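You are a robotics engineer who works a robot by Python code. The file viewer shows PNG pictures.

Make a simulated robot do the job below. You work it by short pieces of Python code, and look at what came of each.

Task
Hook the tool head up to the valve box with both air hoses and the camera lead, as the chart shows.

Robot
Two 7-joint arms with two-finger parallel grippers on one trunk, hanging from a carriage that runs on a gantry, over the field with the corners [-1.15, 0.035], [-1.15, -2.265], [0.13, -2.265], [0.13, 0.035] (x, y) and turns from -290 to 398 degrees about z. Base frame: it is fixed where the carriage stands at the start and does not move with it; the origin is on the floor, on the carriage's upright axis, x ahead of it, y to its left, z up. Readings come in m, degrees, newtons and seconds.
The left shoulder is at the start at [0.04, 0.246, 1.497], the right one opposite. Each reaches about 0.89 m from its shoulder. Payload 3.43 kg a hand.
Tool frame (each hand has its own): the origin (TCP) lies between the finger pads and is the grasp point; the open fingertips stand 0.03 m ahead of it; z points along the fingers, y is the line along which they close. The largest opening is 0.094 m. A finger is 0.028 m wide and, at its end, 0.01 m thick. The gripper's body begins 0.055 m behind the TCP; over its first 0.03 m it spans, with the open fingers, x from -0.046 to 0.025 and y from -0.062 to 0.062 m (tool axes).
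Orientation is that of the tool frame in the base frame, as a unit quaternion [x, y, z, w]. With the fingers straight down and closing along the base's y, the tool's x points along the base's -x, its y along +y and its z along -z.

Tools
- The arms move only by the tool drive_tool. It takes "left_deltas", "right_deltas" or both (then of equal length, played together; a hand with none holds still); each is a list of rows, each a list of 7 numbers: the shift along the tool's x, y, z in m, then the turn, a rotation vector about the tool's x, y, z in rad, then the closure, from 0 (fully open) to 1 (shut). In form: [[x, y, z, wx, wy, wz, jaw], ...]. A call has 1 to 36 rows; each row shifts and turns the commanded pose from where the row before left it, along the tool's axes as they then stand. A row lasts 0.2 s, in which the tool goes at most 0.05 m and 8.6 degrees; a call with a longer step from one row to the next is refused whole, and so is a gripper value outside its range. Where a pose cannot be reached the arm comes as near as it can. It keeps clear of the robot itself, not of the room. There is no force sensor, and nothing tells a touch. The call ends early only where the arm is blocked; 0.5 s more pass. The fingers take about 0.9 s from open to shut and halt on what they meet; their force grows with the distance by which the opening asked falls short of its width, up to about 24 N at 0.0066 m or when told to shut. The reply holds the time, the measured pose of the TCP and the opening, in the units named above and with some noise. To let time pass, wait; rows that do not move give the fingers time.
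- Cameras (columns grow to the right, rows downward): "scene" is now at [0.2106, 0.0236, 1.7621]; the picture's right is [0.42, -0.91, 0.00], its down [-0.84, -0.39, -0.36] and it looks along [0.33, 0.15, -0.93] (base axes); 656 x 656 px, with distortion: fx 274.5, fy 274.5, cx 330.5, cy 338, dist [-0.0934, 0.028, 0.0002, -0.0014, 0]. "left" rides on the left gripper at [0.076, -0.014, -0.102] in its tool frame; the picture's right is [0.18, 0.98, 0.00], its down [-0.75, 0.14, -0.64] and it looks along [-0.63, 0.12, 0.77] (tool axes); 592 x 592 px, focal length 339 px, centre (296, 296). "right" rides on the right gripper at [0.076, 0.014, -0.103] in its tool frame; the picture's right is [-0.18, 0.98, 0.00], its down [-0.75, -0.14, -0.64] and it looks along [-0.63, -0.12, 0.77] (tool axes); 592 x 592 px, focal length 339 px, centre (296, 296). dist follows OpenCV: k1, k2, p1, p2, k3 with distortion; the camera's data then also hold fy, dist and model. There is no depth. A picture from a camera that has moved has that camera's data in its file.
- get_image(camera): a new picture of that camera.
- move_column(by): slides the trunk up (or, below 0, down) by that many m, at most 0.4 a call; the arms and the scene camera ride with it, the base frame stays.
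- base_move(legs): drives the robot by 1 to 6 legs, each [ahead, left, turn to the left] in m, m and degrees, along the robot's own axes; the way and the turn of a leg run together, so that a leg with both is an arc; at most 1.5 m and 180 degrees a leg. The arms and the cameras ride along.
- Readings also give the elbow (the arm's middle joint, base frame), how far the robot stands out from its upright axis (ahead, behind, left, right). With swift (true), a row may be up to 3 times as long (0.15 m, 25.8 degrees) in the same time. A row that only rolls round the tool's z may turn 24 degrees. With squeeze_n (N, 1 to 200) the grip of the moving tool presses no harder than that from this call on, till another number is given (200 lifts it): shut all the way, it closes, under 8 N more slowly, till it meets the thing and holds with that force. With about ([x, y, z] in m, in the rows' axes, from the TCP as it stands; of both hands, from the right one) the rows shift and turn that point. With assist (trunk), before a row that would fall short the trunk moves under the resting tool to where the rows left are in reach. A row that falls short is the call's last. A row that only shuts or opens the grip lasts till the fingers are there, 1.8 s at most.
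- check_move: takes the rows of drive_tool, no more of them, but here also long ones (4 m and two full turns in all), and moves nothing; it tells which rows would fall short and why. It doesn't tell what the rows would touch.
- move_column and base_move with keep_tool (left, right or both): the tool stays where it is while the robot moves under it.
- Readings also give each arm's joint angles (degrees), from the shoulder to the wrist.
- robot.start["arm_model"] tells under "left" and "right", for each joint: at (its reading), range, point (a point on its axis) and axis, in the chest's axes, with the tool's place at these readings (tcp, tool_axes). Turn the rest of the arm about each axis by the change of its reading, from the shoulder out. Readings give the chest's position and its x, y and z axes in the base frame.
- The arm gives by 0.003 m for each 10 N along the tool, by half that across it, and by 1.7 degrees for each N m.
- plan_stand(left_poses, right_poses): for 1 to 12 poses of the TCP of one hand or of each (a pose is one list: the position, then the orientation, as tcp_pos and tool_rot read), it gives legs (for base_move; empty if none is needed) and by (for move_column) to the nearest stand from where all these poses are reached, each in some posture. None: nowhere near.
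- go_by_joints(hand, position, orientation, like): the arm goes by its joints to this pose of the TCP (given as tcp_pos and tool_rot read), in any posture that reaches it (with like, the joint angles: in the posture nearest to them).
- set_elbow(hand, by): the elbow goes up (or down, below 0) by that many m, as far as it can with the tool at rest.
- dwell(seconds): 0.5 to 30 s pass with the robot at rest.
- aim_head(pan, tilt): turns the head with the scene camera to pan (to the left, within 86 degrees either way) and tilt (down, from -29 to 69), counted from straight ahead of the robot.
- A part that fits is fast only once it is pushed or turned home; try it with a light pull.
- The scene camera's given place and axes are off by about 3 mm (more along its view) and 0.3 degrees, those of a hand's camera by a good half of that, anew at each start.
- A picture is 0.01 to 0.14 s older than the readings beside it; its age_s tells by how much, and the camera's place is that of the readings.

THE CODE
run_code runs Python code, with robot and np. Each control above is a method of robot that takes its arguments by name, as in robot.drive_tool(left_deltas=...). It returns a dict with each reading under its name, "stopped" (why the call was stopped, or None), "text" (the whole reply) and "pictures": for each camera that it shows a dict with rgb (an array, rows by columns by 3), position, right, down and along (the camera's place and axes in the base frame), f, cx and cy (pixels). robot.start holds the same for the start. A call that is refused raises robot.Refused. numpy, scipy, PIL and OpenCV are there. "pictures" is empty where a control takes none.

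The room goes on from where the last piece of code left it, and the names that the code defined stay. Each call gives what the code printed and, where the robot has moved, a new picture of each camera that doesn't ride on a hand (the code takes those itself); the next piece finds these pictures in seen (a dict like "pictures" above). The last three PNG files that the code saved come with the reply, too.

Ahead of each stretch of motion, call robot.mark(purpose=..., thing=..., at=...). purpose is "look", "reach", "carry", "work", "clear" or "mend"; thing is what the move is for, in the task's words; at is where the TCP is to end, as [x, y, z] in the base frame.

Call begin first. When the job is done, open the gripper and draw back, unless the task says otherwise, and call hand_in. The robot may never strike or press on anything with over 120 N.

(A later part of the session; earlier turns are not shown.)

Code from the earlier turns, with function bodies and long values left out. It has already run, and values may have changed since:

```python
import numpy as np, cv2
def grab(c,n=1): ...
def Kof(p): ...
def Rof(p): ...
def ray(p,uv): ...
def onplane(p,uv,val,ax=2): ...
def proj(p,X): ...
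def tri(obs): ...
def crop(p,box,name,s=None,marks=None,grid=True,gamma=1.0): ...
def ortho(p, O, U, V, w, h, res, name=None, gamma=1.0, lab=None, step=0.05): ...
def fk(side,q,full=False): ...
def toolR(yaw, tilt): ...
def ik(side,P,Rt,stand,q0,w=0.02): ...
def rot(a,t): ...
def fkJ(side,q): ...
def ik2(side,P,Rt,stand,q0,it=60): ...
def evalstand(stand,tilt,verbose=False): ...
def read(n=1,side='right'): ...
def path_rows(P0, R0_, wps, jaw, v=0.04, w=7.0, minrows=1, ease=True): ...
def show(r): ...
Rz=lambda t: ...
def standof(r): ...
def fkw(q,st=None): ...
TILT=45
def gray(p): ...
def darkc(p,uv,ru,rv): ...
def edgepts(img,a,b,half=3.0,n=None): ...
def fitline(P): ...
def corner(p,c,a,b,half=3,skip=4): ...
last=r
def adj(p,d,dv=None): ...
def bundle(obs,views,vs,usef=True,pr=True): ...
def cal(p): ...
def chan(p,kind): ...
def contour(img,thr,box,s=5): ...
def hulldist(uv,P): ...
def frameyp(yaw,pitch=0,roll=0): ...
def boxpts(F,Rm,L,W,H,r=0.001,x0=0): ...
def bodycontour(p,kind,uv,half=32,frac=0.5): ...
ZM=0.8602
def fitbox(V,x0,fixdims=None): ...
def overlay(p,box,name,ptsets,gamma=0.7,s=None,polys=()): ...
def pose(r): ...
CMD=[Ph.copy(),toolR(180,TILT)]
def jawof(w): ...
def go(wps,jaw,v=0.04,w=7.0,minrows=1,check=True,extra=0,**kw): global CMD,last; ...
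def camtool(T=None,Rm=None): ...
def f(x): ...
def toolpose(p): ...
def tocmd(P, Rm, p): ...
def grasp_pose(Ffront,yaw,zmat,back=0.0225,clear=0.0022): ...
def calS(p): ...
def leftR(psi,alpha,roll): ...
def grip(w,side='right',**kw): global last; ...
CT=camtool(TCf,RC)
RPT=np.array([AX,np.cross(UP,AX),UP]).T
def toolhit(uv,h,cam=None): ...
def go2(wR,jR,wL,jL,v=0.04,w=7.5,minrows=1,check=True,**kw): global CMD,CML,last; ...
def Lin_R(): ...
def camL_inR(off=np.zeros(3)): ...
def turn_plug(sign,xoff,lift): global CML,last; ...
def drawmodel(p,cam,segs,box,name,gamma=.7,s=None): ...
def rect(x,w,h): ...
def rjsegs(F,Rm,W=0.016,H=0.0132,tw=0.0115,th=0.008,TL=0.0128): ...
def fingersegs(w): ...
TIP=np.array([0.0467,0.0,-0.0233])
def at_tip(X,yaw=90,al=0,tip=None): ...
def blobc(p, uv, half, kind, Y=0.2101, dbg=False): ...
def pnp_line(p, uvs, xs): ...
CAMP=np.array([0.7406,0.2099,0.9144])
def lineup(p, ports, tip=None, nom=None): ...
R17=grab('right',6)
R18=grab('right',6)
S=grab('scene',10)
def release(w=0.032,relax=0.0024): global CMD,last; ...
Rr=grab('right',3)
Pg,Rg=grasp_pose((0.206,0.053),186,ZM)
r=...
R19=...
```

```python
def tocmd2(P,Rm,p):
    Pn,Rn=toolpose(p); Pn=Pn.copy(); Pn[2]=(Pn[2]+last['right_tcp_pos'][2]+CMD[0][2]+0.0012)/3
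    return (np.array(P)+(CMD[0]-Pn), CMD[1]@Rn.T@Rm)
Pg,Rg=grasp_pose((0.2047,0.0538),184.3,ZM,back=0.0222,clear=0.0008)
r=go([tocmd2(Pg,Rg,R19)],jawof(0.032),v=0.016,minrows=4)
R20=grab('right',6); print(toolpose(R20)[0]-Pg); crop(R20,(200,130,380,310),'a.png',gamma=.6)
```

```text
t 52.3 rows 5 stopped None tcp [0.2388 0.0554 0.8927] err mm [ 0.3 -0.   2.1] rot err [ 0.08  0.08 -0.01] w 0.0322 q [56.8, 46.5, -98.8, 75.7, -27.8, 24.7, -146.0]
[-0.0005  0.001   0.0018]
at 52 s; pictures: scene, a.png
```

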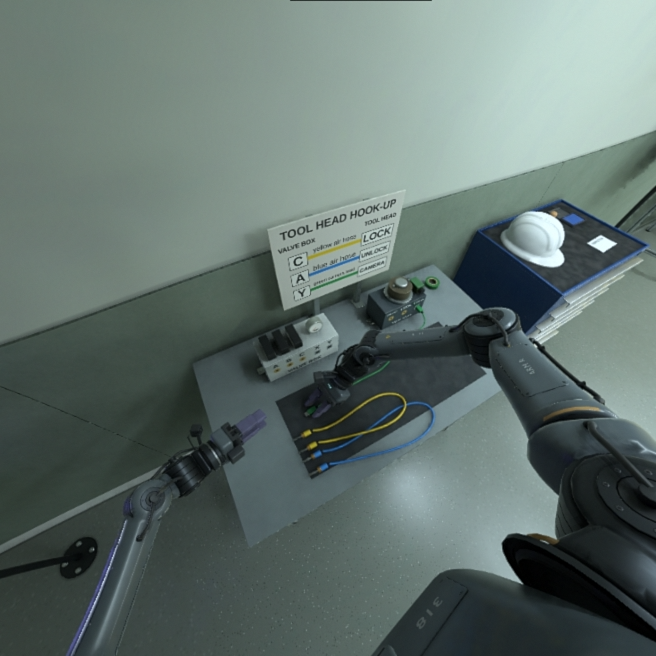

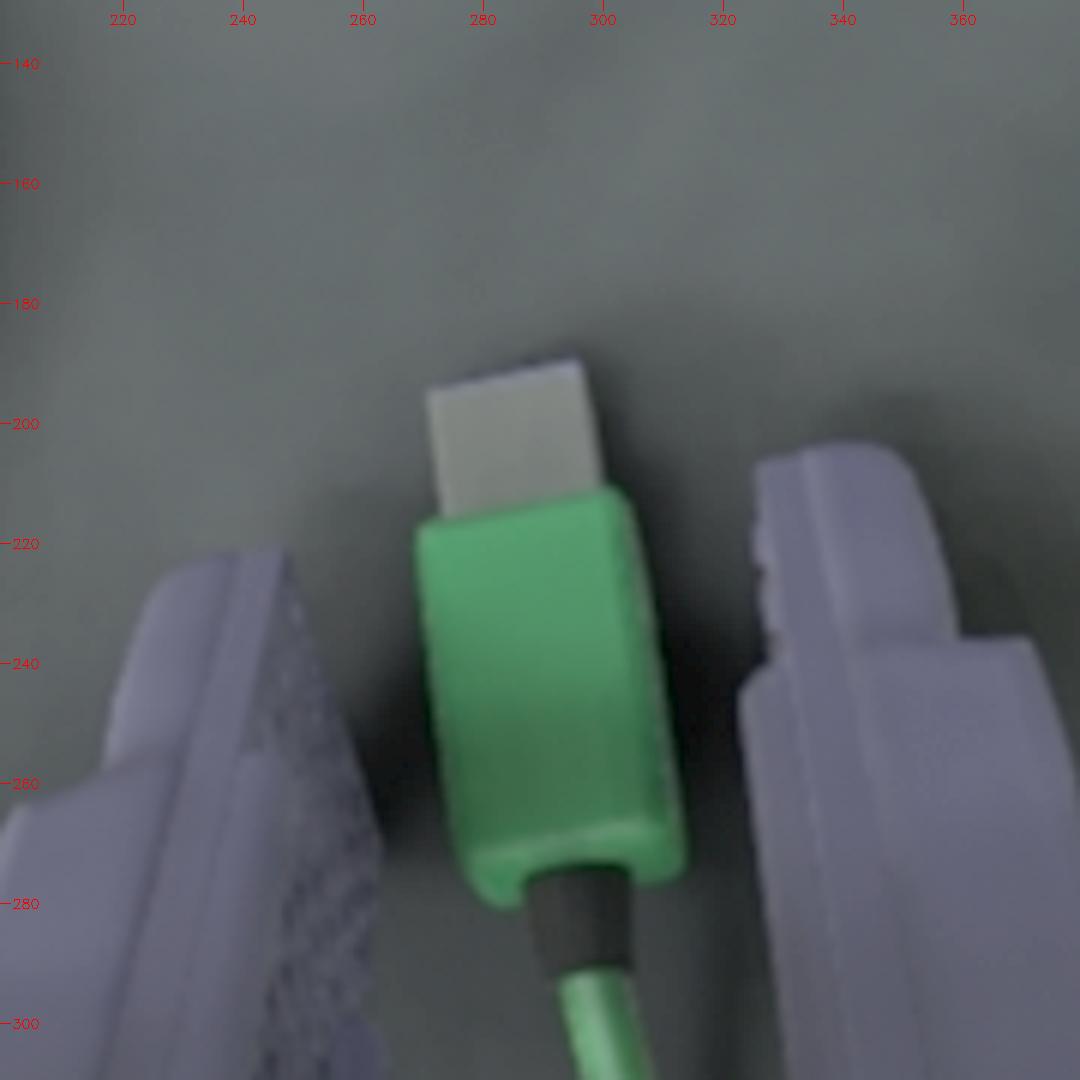

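```python
r=grip(None)
R21=grab('right',6)
drawmodel(R21,CT,rjsegs(RPT@(TIP-[0.0131,0,0]),RPT),(245,170,345,290),'a.png')
YP=np.array([0.3647,0.2101,0.9145])
for X in [(0.26,0.13,0.95),(0.28,0.14,0.94),(0.3,0.15,0.94),(0.365,0.2,0.9145)]: print(X,proj(grab('left'),X))
L21=grab('left',3); crop(L21,(0,0,592,400),'b.png',gamma=.9,marks=proj(L21,[(0.26,0.13,0.95),(0.3,0.15,0.94),(0.365,0.2,0.9145)]))
```

```text
t 53.2 stopped None wR 0.015 wL 0.0298 R [0.2401, 0.0556, 0.8935] L [0.0585, 0.048, 1.0042]
(0.26, 0.13, 0.95) [[302.5266 106.9913]]
(0.28, 0.14, 0.94) [[298.439   96.3361]]
(0.3, 0.15, 0.94) [[304.7786  89.3498]]
(0.365, 0.2, 0.9145) [[303.7461  46.2987]]
at 53 s; pictures: scene, a.png, b.png
```

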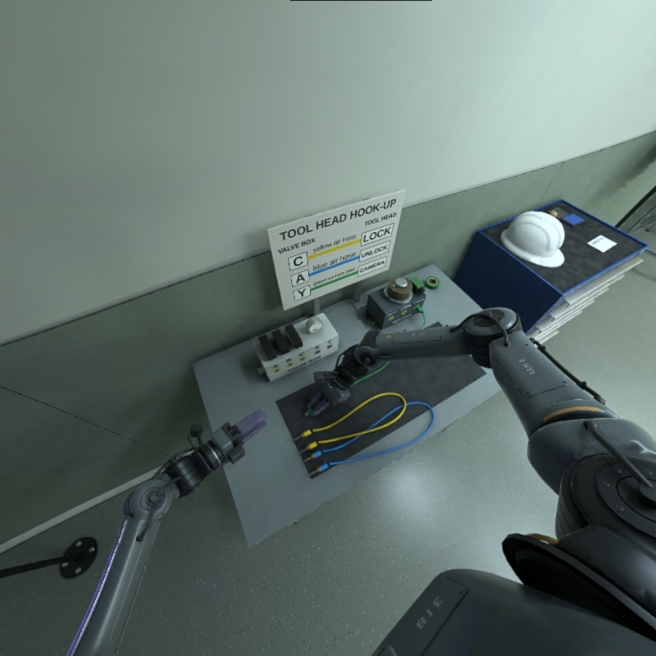

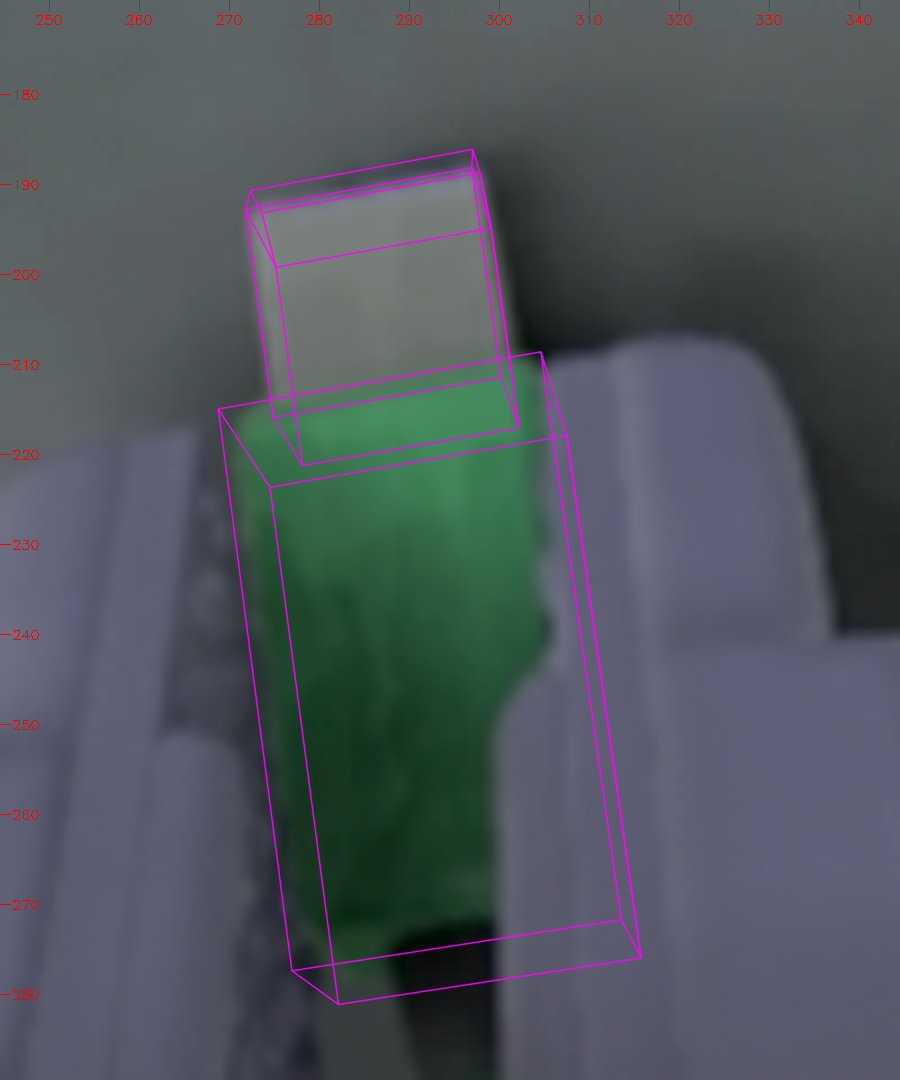

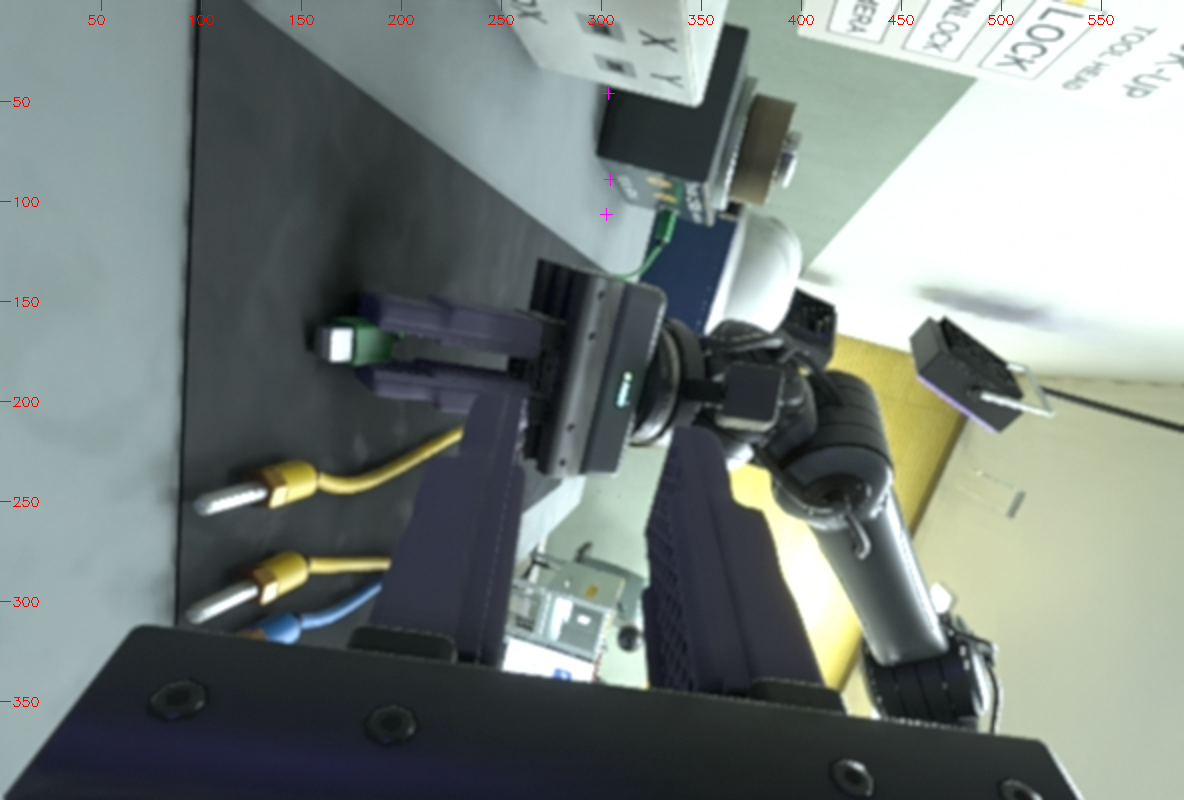

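```python
robot.mark(purpose='carry',thing='green camera lead to socket Y of the valve box',at=list(map(float,at_tip(YP+[0,0.013,0])[0])))
r=go([(CMD[0]+[0.012,0.005,0.04],toolR(172,TILT)),at_tip((0.295,0.145,0.94),90)],1.0,v=0.035,w=8)
if r:
    R22=grab('right',8); L22=grab('left',12); crop(R22,(0,0,592,400),'a.png',gamma=.9)
    u=proj(L22,(0.295,0.125,0.94))[0]; crop(L22,(u[0]-45,u[1]-45,u[0]+45,u[1]+45),'b.png',gamma=.7)
```

```text
t 56.5 rows 14 stopped None tcp [0.2959 0.0982 0.965 ] err mm [ 0.9 -0.1  1.7] rot err [ 0.41 -0.03  0.07] w 0.0149 q [41.7, 54.9, -83.1, 107.2, -3.9, -59.0, -84.1]
at 56 s; pictures: scene, a.png, b.png
```

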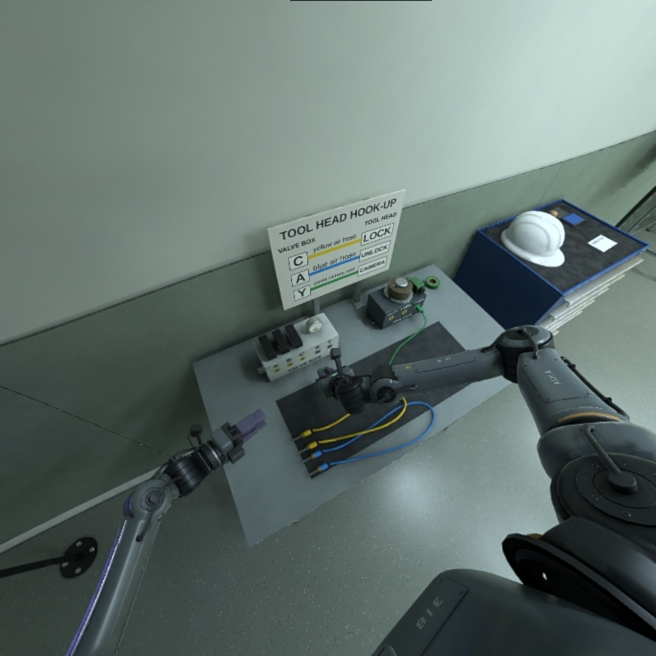

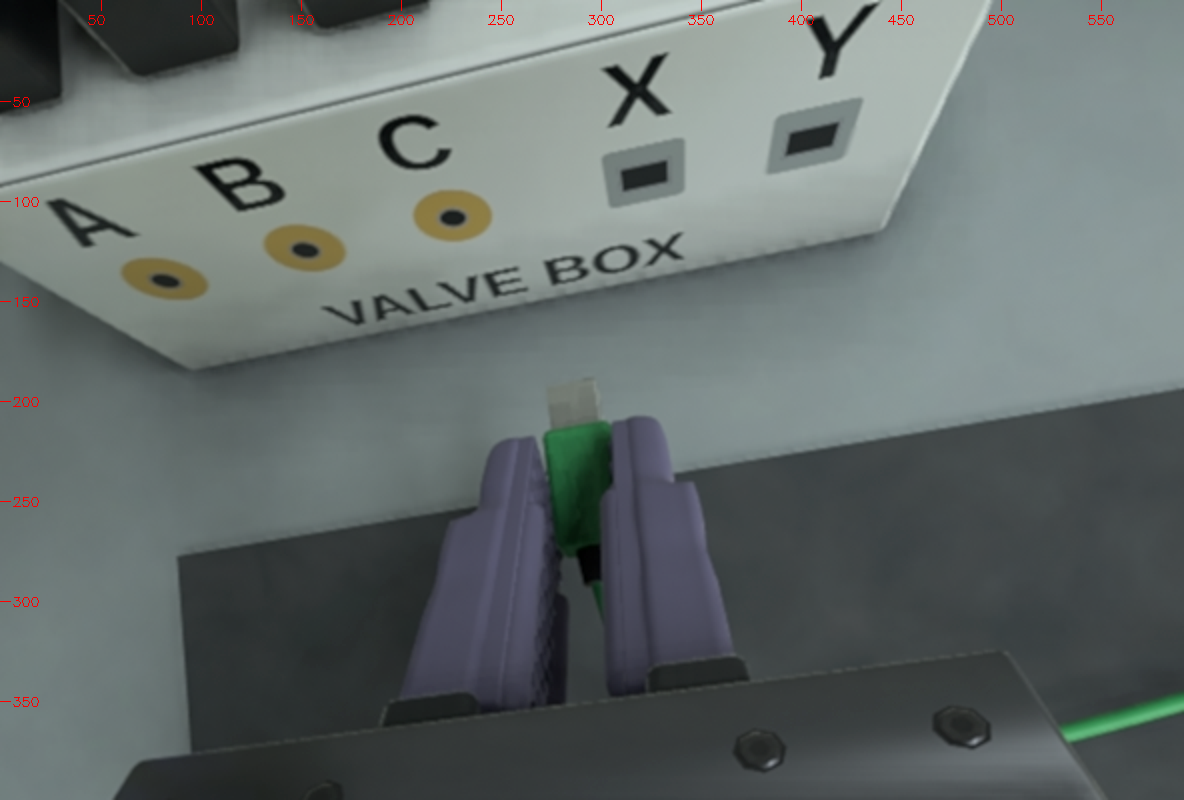

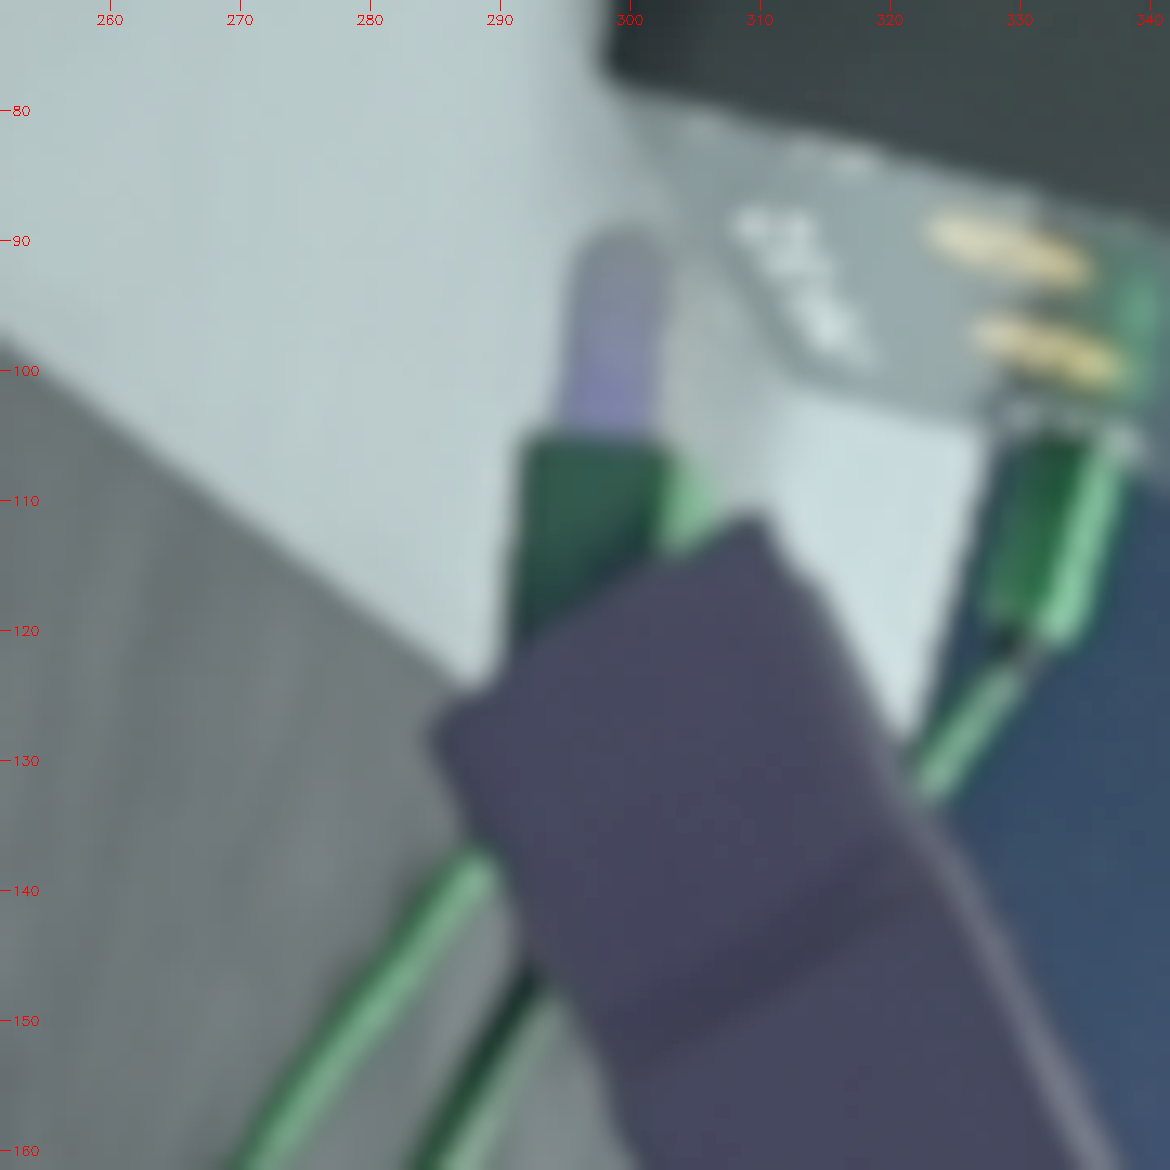

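```python
VBP=[(0,'sock'),(-0.045,'sock'),(-0.1,'hole'),(-0.145,'hole'),(-0.19,'hole')]
e=lineup(R22,VBP,nom=YP)
for dx,k in VBP: blobc(R22,proj(cal(R22),YP+[dx,0,0])[0],0.016,k,dbg=True)
def fingerbox(w):
    S=[]
    for sy in (-1,):
        for y in (w/2+.0006,w/2+.0095):
            S.append((np.array([(.0138,sy*y,-0.01),(.0138,sy*y,.03),(-.0138,sy*y,.03),(-.0138,sy*y,-0.01)]),(255,255,0)))
    return S
def plugRm(pitch): return RPT@frameyp(0,pitch)
cl=camL_inR(np.zeros(3))
tipg=np.array([0.0460,0,-0.0275]); pg=-8
def both(tip,pitch,off,pR,pL,boxL,w=0.015):
    Rm=plugRm(pitch); F=RPT@tip-0.0131*Rm[:,0]
    drawmodel(pR,CT,rjsegs(F,Rm),(245,170,345,290),'a.png'); drawmodel(pL,camL_inR(off),rjsegs(F,Rm)+fingerbox(w),boxL,'b.png')
both(tipg,pg,np.zeros(3),R22,L22,(270,80,340,150))
```

```text
pnp [0.3656 0.2097 0.9139] face yaw 0.16 res [-0.08  0.04  0.06 -0.03  0.07 -0.01  0.05 -0.02 -0.1   0.03]
tip [0.2958 0.1444 0.9411] target-tip mm [ 69.84  65.23 -27.23] plug yaw 89.9 pitch 0.28 roll 0.05
sock [0.3658 0.2101 0.9133] [0.0125 0.0083]
sock [0.3206 0.2101 0.9131] [0.0125 0.0083]
hole [0.2653 0.2101 0.9129] 0.0067
hole [0.22   0.2101 0.9127] 0.0069
hole [0.1747 0.2101 0.9125] 0.0069
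at 56 s; pictures: a.png, b.png
```

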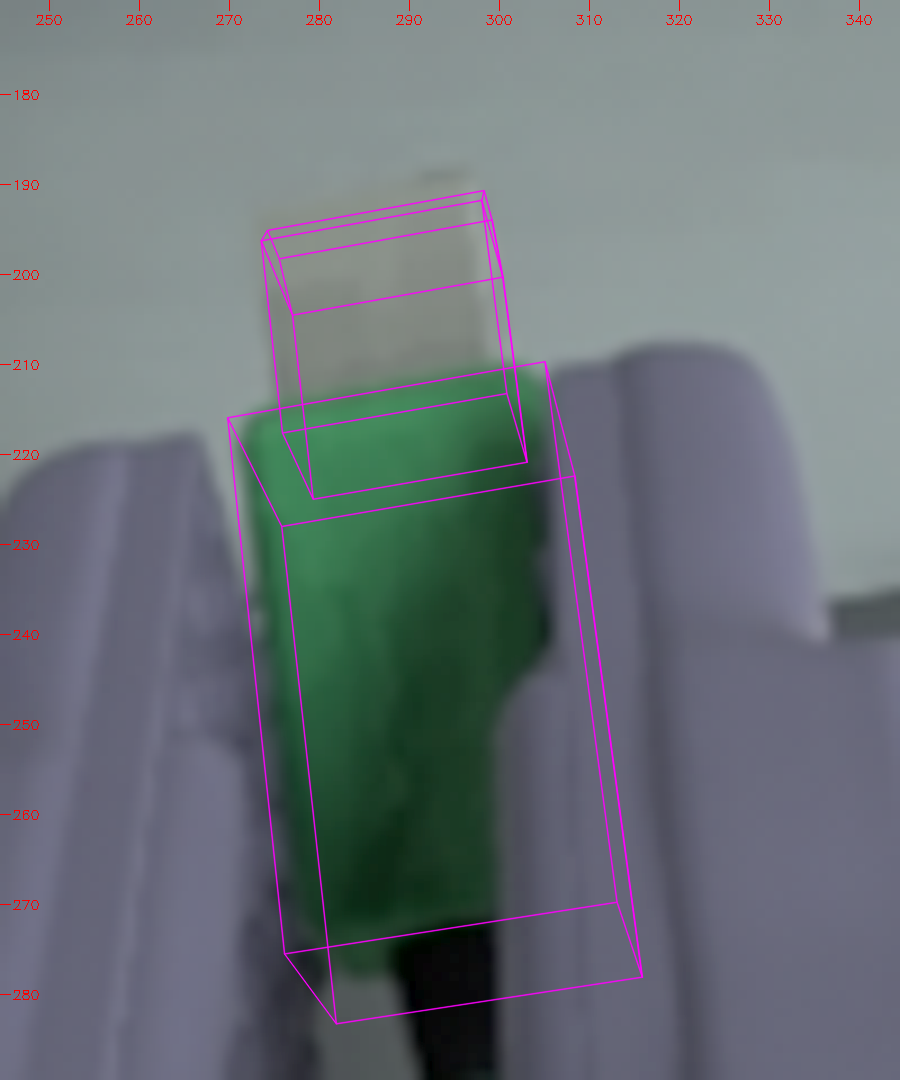

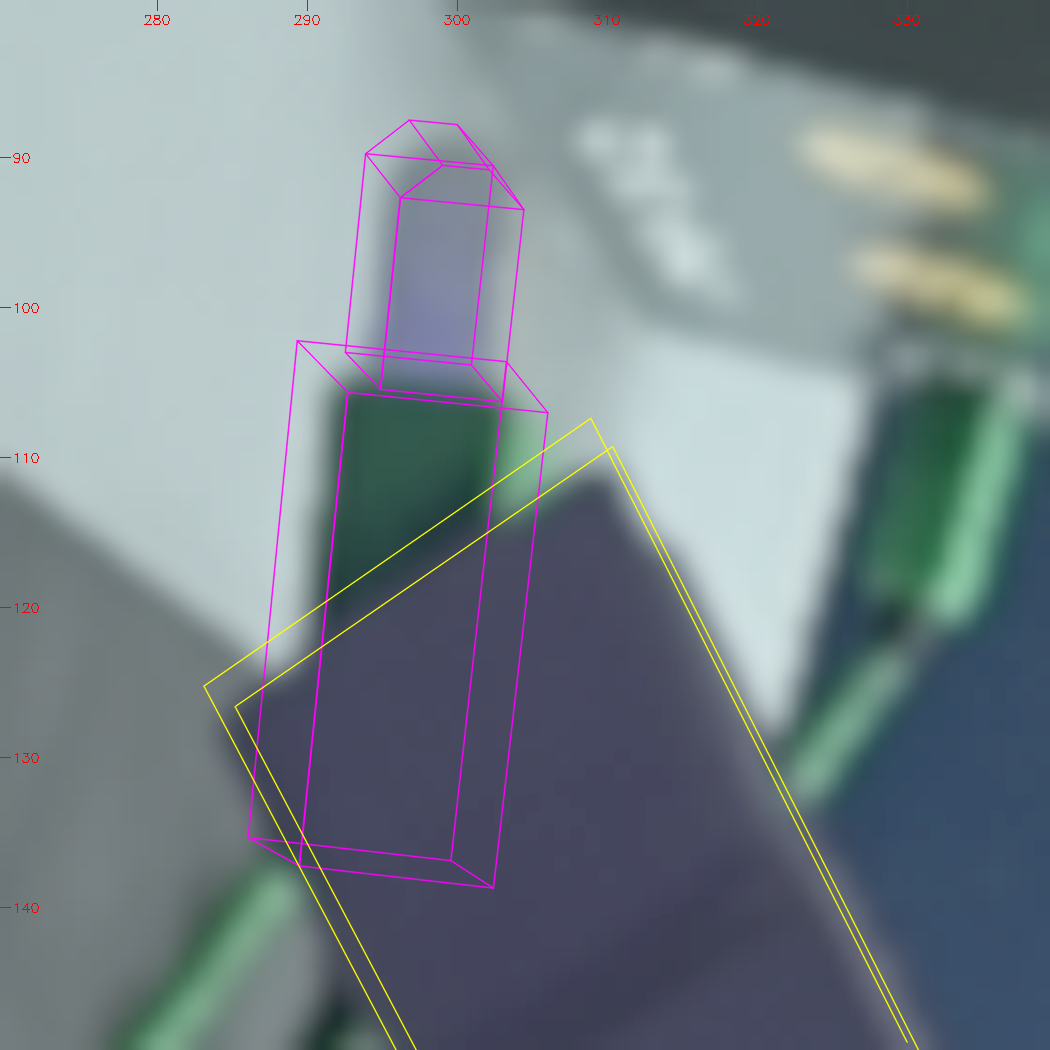

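```python
ZM=0.8618
TIP=np.array([0.0465,0.0003,-0.0261]); PITCH=-7.5
YP=np.array([0.3652,0.2098,0.9142])
def lineup(p,ports,nom=None):
    q=cal(p); uvs=[blobc(p,proj(q,nom+[dx,0,0])[0],0.016,k) for dx,k in ports]
    x=pnp_line(p,uvs,[dx for dx,k in ports]); Pn,Rn=toolpose(p); T=Pn+Rn@RPT@TIP; ax=Rn@plugRm(PITCH)[:,0]
    print('tip',T,'target-tip mm',((x[:3]-T)*1000).round(2),'plug yaw',np.degrees(np.arctan2(ax[1],ax[0])-x[3]).round(2),'pitch',np.degrees(np.arcsin(ax[2])).round(2),'roll',np.degrees(np.arcsin(Rn[2,1])).round(2))
    return x[:3]-T
r=go([at_tip((0.35,0.175,0.921),90,-PITCH),at_tip(YP+[-0.0005,-0.010,-0.001],90,-PITCH)],1.0,v=0.025)
R23=grab('right',8); L23=grab('left',12)
e=lineup(R23,VBP[:4],nom=YP)
u=proj(L23,YP+[0,-0.025,0])[0]
both(TIP,PITCH,np.zeros(3),R23,L23,(int(u[0]-35),max(0,int(u[1]-45)),int(u[0]+35),int(u[1]+30)))
crop(R23,(0,0,592,400),'c.png',gamma=.9)
```

```text
t 58.2 rows 6 stopped None tcp [0.3649 0.1507 0.9345] err mm [-0.1  0.4  1.5] rot err [ 0.01  0.04 -0.07] w 0.0149 q [42.6, 56.3, -89.9, 94.2, 13.2, -44.8, -92.3]
pnp [0.3649 0.211  0.9149] face yaw 0.07 res [-0.02  0.02  0.04 -0.   -0.   -0.05 -0.01  0.03]
tip [0.3645 0.2005 0.9149] target-tip mm [ 0.38 10.54 -0.  ] plug yaw 89.9 pitch 0.0 roll 0.03
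at 58 s; pictures: scene, a.png, b.png, c.png
```

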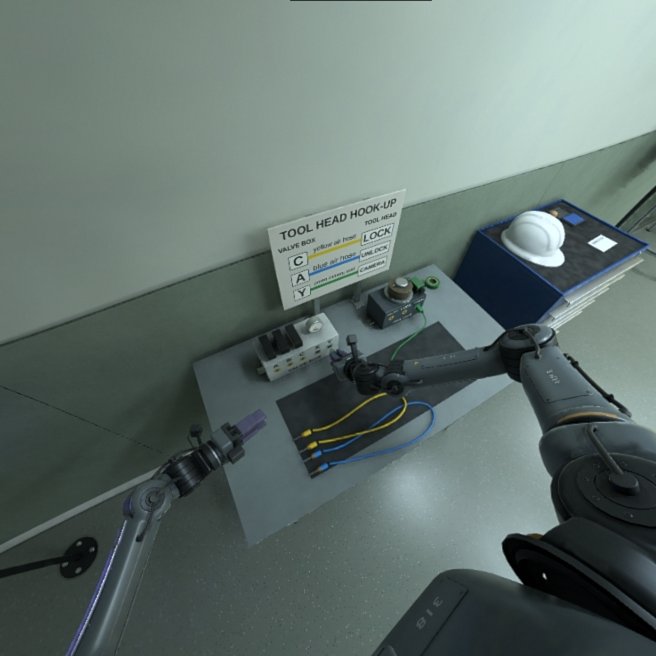

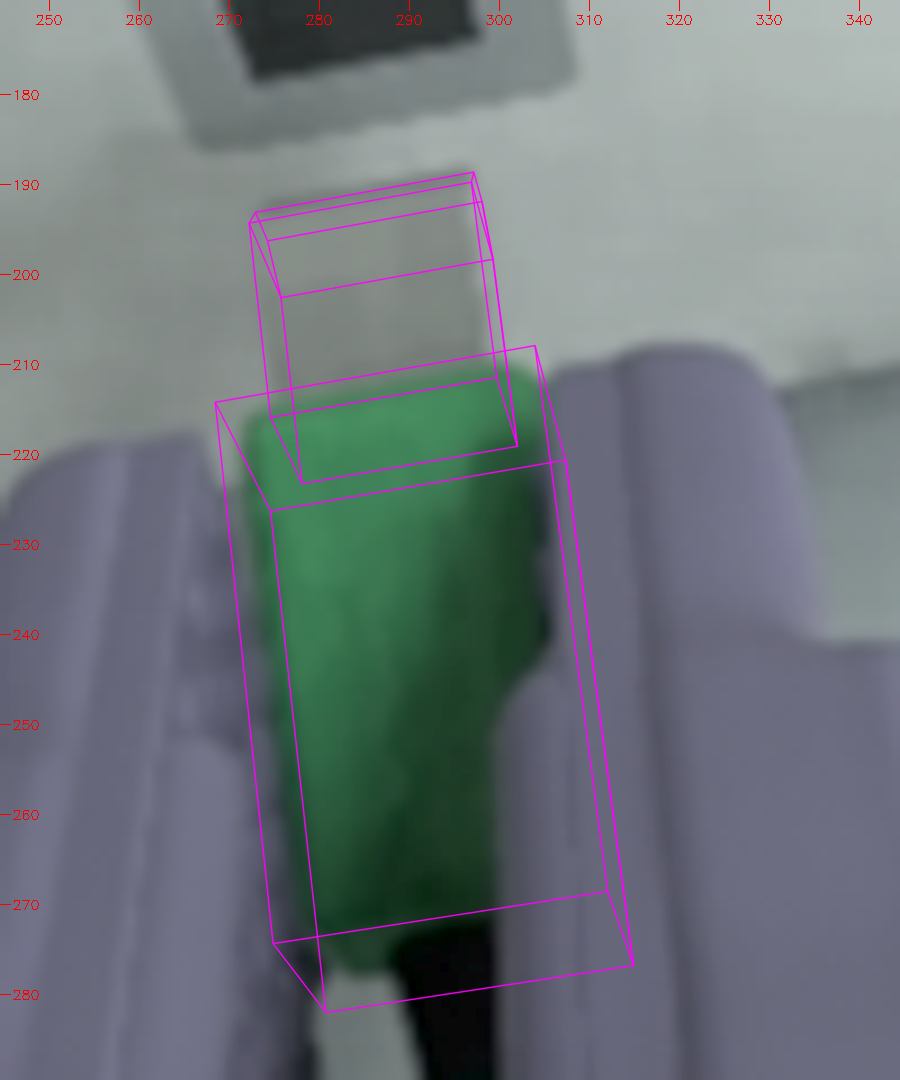

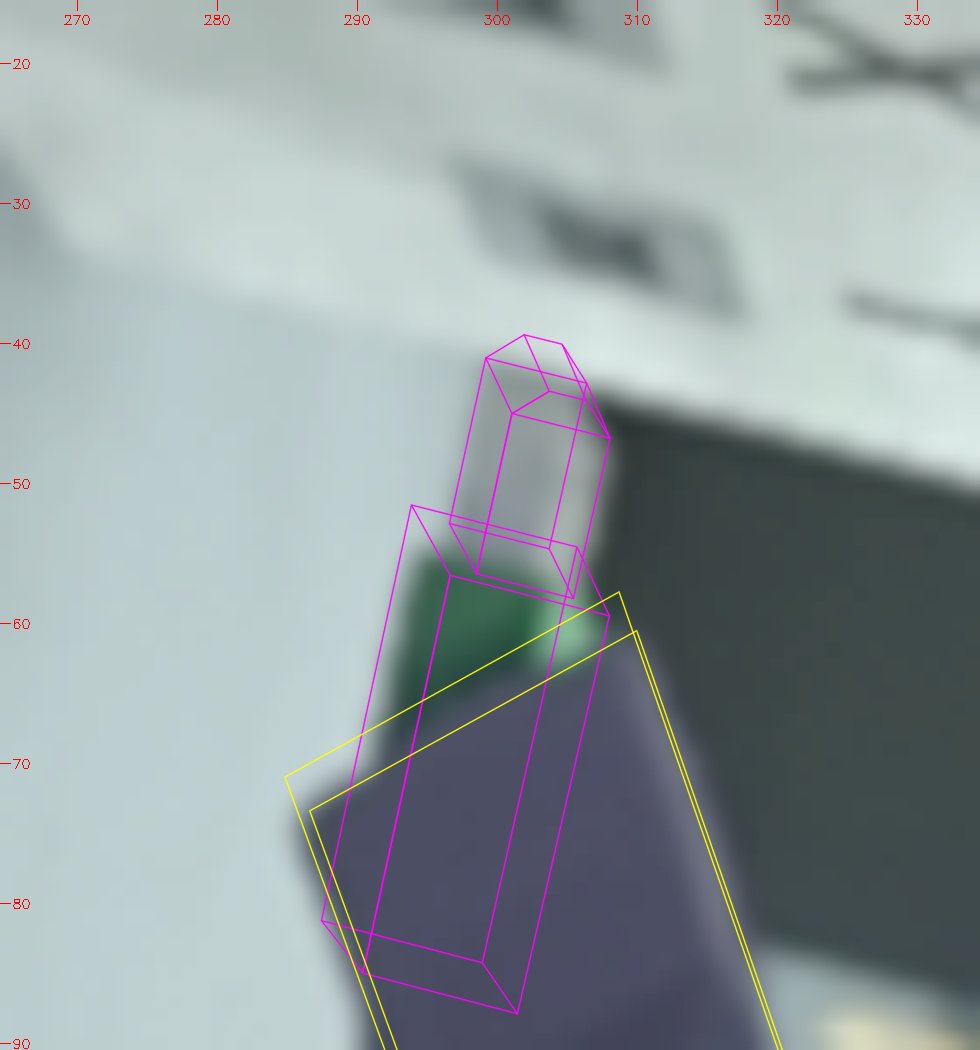

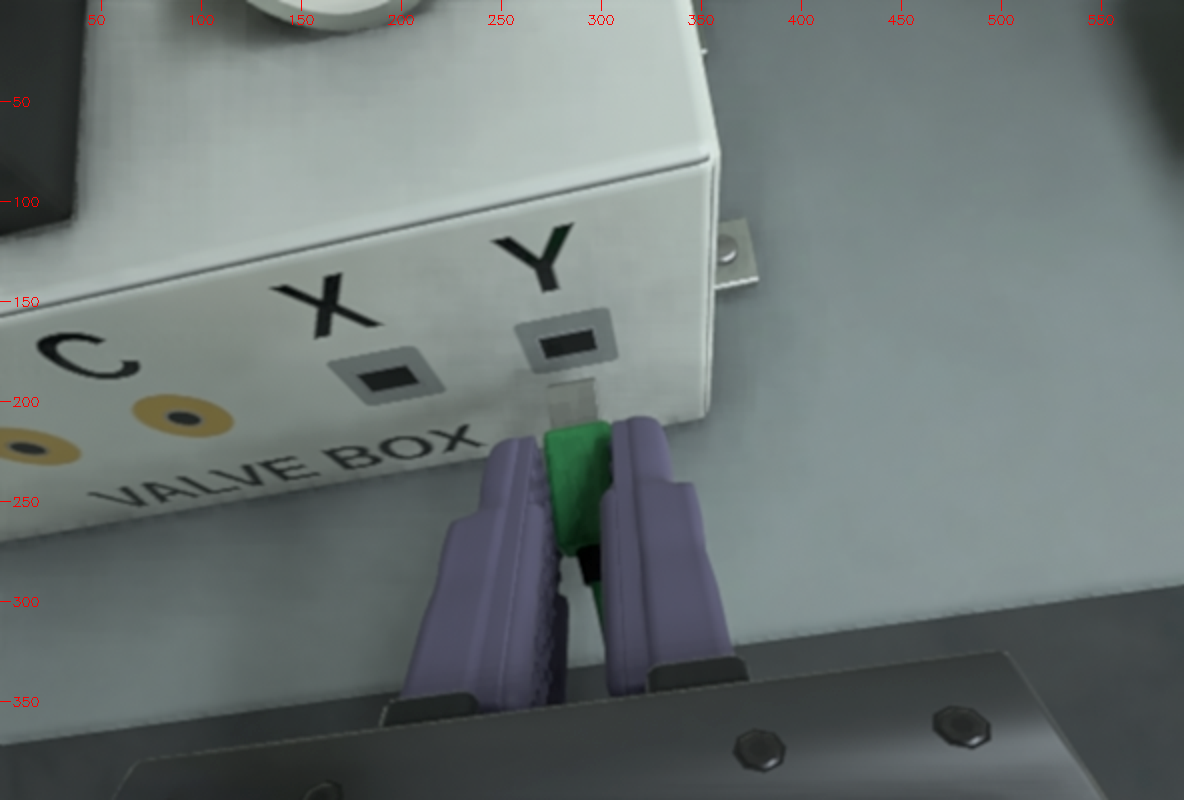

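```python
g=gray(L23); cs=darkc(L23,(307.3,33),6,4); print('socket px',cs)
cl=camL_inR(np.zeros(3)); 
Rm=plugRm(PITCH); T=RPT@TIP
print('model: tip, tip+10.5',proj(cl,[T-0.006*Rm[:,0],T,T+0.0105*Rm[:,0]+[0,0.0004,0],T+0.0105*Rm[:,0]+0.001*Rm[:,2]]))
lo=edgepts(g,(298.7,44),(296.8,53),2.5); hi=edgepts(g,(308.3,48),(306.8,55),2.5); lb=edgepts(g,(294,57),(291.5,68),2.5)
for P in (lo,hi,lb): print(np.polyfit(P[:,1]-48,P[:,0],1))
_=ortho(L23,(0.365,0.15,0.94),(0,1,0),(0,0,-1),0.075,0.05,0.0000625,'a.png',gamma=.8,step=0.005)
```

```text
socket px [307.5375  32.9726]
model: tip, tip+10.5 [[302.76    47.9509]
 [304.2208  41.427 ]
 [306.8787  29.9738]
 [307.7203  30.0424]]
[ -0.1965 297.4025]
[ -0.1759 307.7784]
[ -0.2049 295.4039]
at 58 s; pictures: a.png
```

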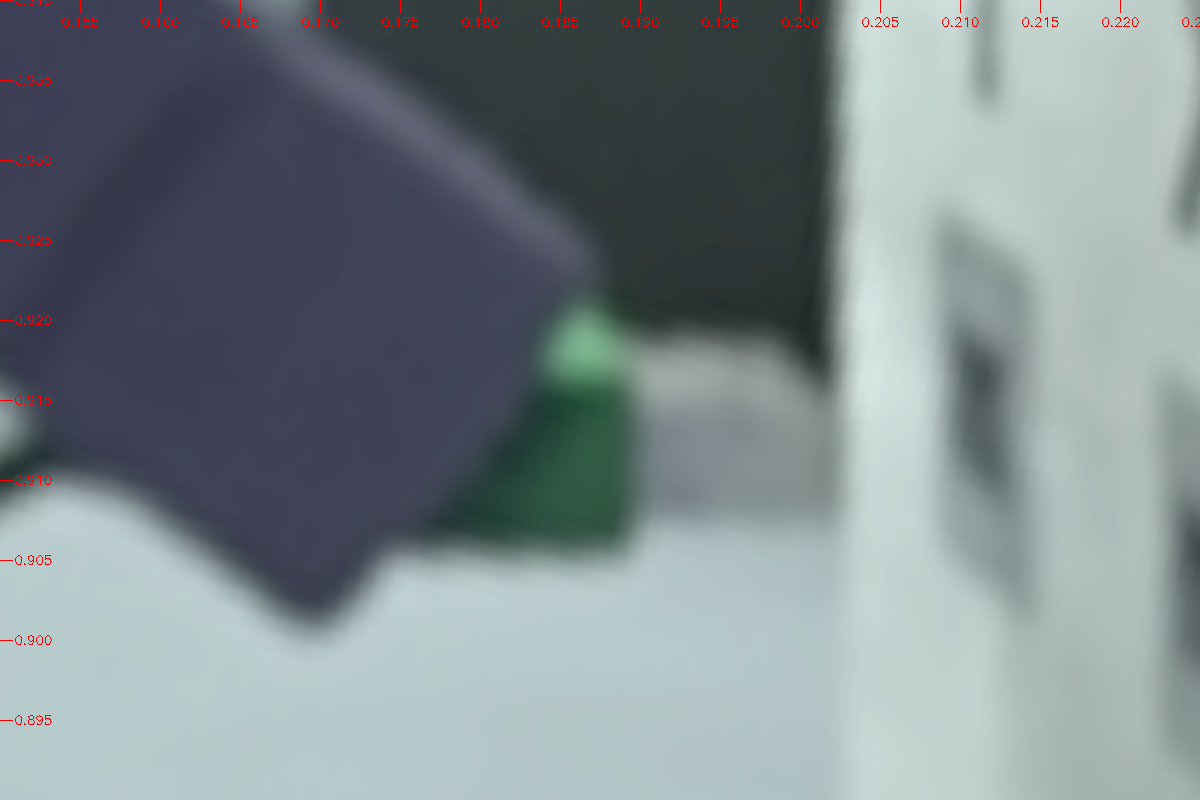

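```python
Told=CMD[0]+CMD[1]@RPT@TIP
TIP=np.array([0.0470,0.0002,-0.0274]); PITCH=-8.8
Tn=CMD[0]+CMD[1]@RPT@TIP
e=lineup(R23,VBP[:4],nom=YP)
robot.mark(purpose='work',thing='green camera lead into socket Y',at=list(map(float,CMD[0]+[e[0],e[1]+0.013,e[2]])))
r=go([at_tip(Tn+e+[0,-0.002,0],90,-PITCH)],1.0,v=0.004,extra=1)
R24=grab('right',8); L24=grab('left',12)
e=lineup(R24,VBP[1:4],nom=YP)
_=ortho(L24,(0.365,0.15,0.94),(0,1,0),(0,0,-1),0.075,0.05,0.0000625,'a.png',gamma=.8,step=0.005); crop(R24,(235,150,345,290),'b.png',gamma=.9)
```

```text
pnp [0.3649 0.211  0.9149] face yaw 0.07 res [-0.02  0.02  0.04 -0.   -0.   -0.05 -0.01  0.03]
tip [0.3646 0.2011 0.9137] target-tip mm [0.28 9.87 1.22] plug yaw 89.9 pitch -1.3 roll 0.03
t 59.0 rows 3 stopped None tcp [0.3652 0.1576 0.9332] err mm [-0.1 -0.1  0.1] rot err [-0.16  0.    0.  ] w 0.0149 q [42.8, 55.4, -90.1, 92.6, 14.5, -44.1, -93.0]
pnp [0.3652 0.2093 0.9147] face yaw 0.05 res [ 0.01  0.01 -0.02 -0.02  0.01  0.01]
tip [0.3651 0.2072 0.914 ] target-tip mm [0.12 2.13 0.65] plug yaw 89.89 pitch -0.33 roll 0.08
at 59 s; pictures: scene, a.png, b.png
```

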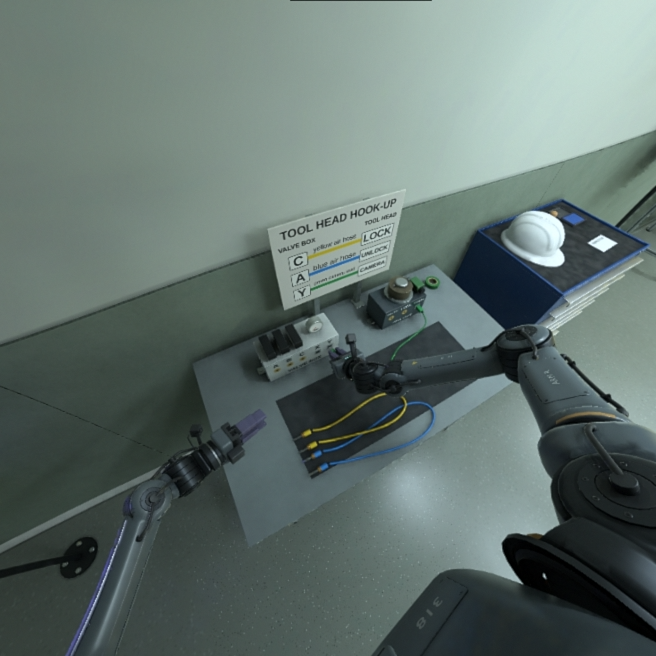

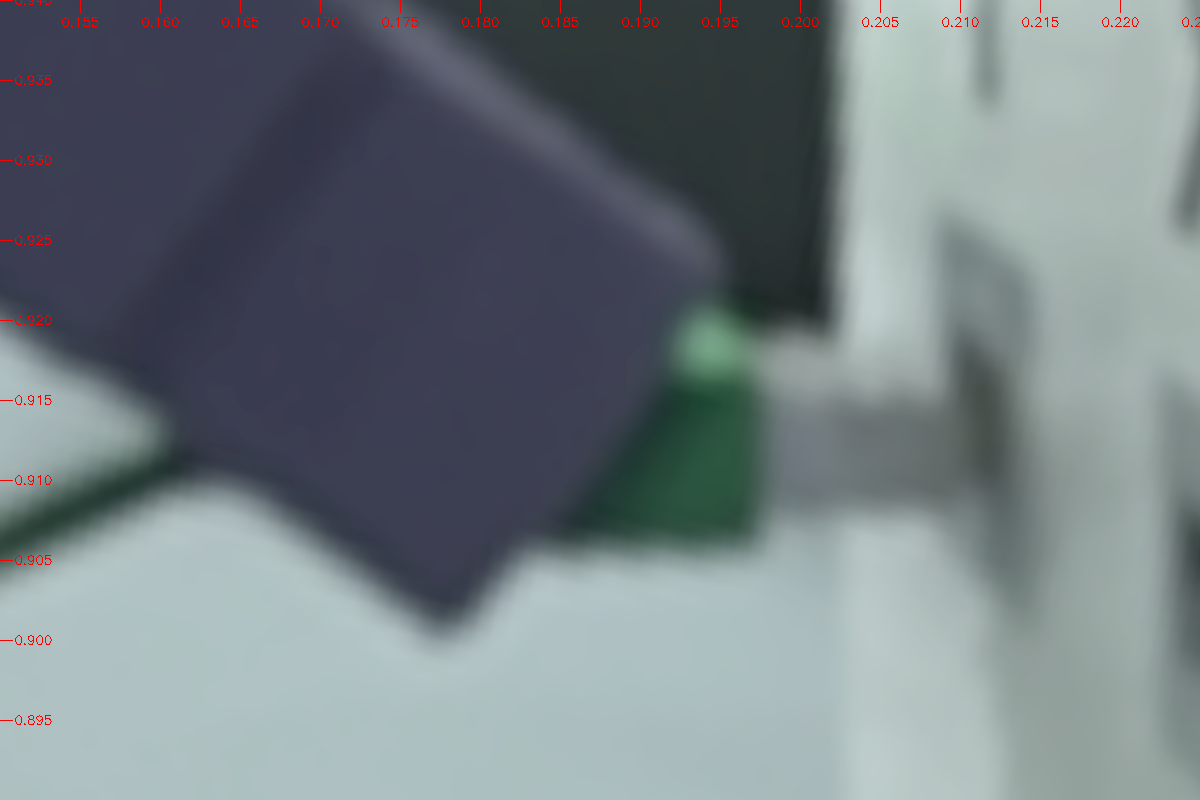

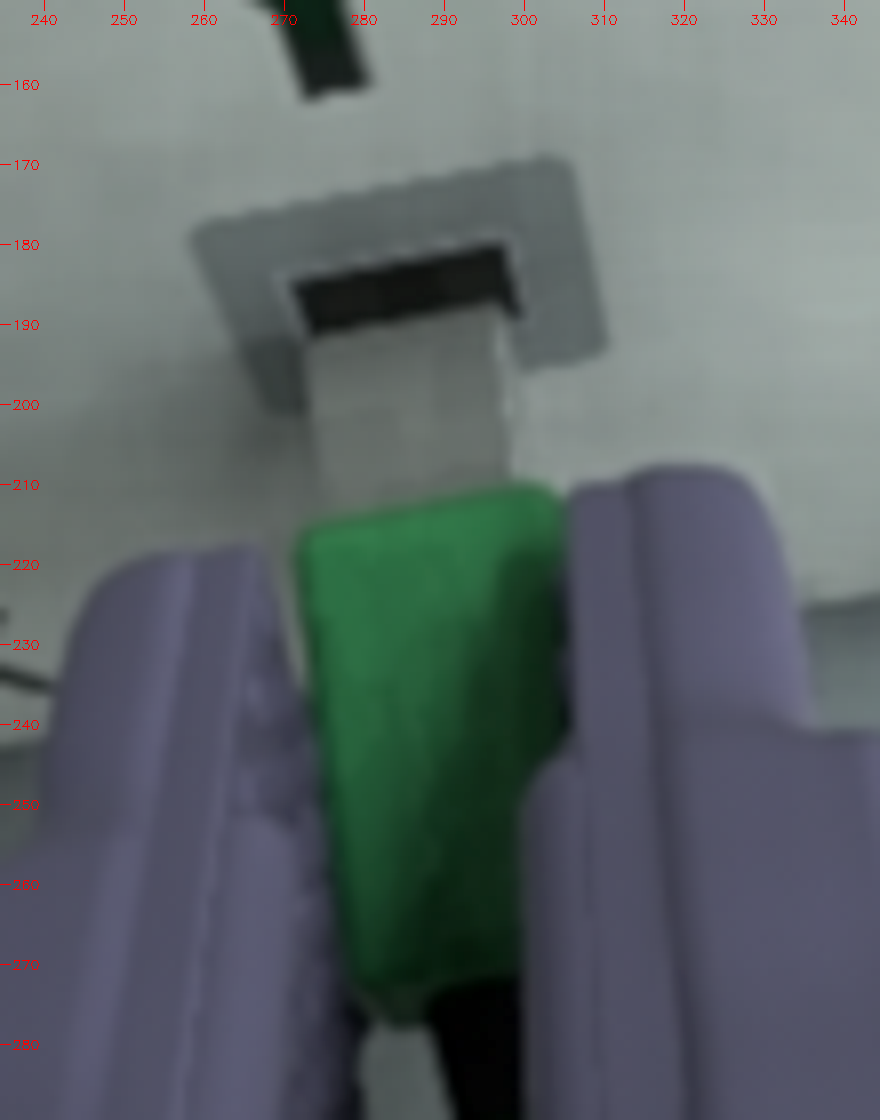

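```python
P0=CMD[0].copy()
r=go([(P0+[e[0],0.001,e[2]],CMD[1]),(P0+[e[0],e[1]+0.006,e[2]],CMD[1])],1.0,v=0.003)
R25=grab('right',4); e2=lineup(R25,VBP[1:4],nom=YP); print(r['chest axes'][2])
drawmodel(R25,CT,rjsegs(RPT@TIP-0.0131*plugRm(PITCH)[:,0],plugRm(PITCH))[:2],(235,150,345,290),'a.png')
if e2[1]<-0.0035 and abs(e2[2])<0.001:
    r=go([(CMD[0]+[0,0.0135,0],CMD[1])],1.0,v=0.004,extra=1)
    R26=grab('right',4); e3=lineup(R26,VBP[1:4],nom=YP); print(r['chest axes'][2],'cmd depth',(CMD[0][1]-P0[1]-e[1])*1000)
    drawmodel(R26,CT,rjsegs(RPT@TIP-0.0131*plugRm(PITCH)[:,0],plugRm(PITCH))[:2],(235,150,345,290),'b.png')
    _=ortho(grab('left',8),(0.365,0.15,0.94),(0,1,0),(0,0,-1),0.075,0.05,0.0000625,'c.png',gamma=.8,step=0.005)
```

```text
t 60.2 rows 5 stopped None tcp [0.3653 0.1632 0.9345] err mm [-0.1 -2.6  0.8] rot err [-0.34 -0.11 -0.15] w 0.0149 q [43.2, 55.1, -89.5, 91.8, 13.3, -43.7, -92.6]
pnp [0.3671 0.2103 0.9142] face yaw 0.07 res [ 0.01 -0.01 -0.03  0.01  0.02 -0.01]
tip [0.3672 0.214  0.9148] target-tip mm [-0.09 -3.72 -0.61] plug yaw 89.92 pitch -0.26 roll 0.12
[-0.0001, 0.0005, 1.0]
t 61.5 rows 6 stopped None tcp [0.3653 0.174  0.9342] err mm [-0.1 -5.3  0.5] rot err [-0.52  0.    0.  ] w 0.0149 q [43.7, 54.2, -88.6, 90.0, 11.2, -42.8, -91.7]
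pnp [0.3655 0.2106 0.9146] face yaw 0.07 res [ 0.01 -0.   -0.03  0.    0.02  0.  ]
tip [0.3651 0.2237 0.9148] target-tip mm [  0.47 -13.15  -0.28] plug yaw 90.0 pitch -0.57 roll 0.07
[-0.0002, 0.0015, 1.0] cmd depth 19.500000000000018
at 62 s; pictures: scene, a.png, b.png, c.png
```

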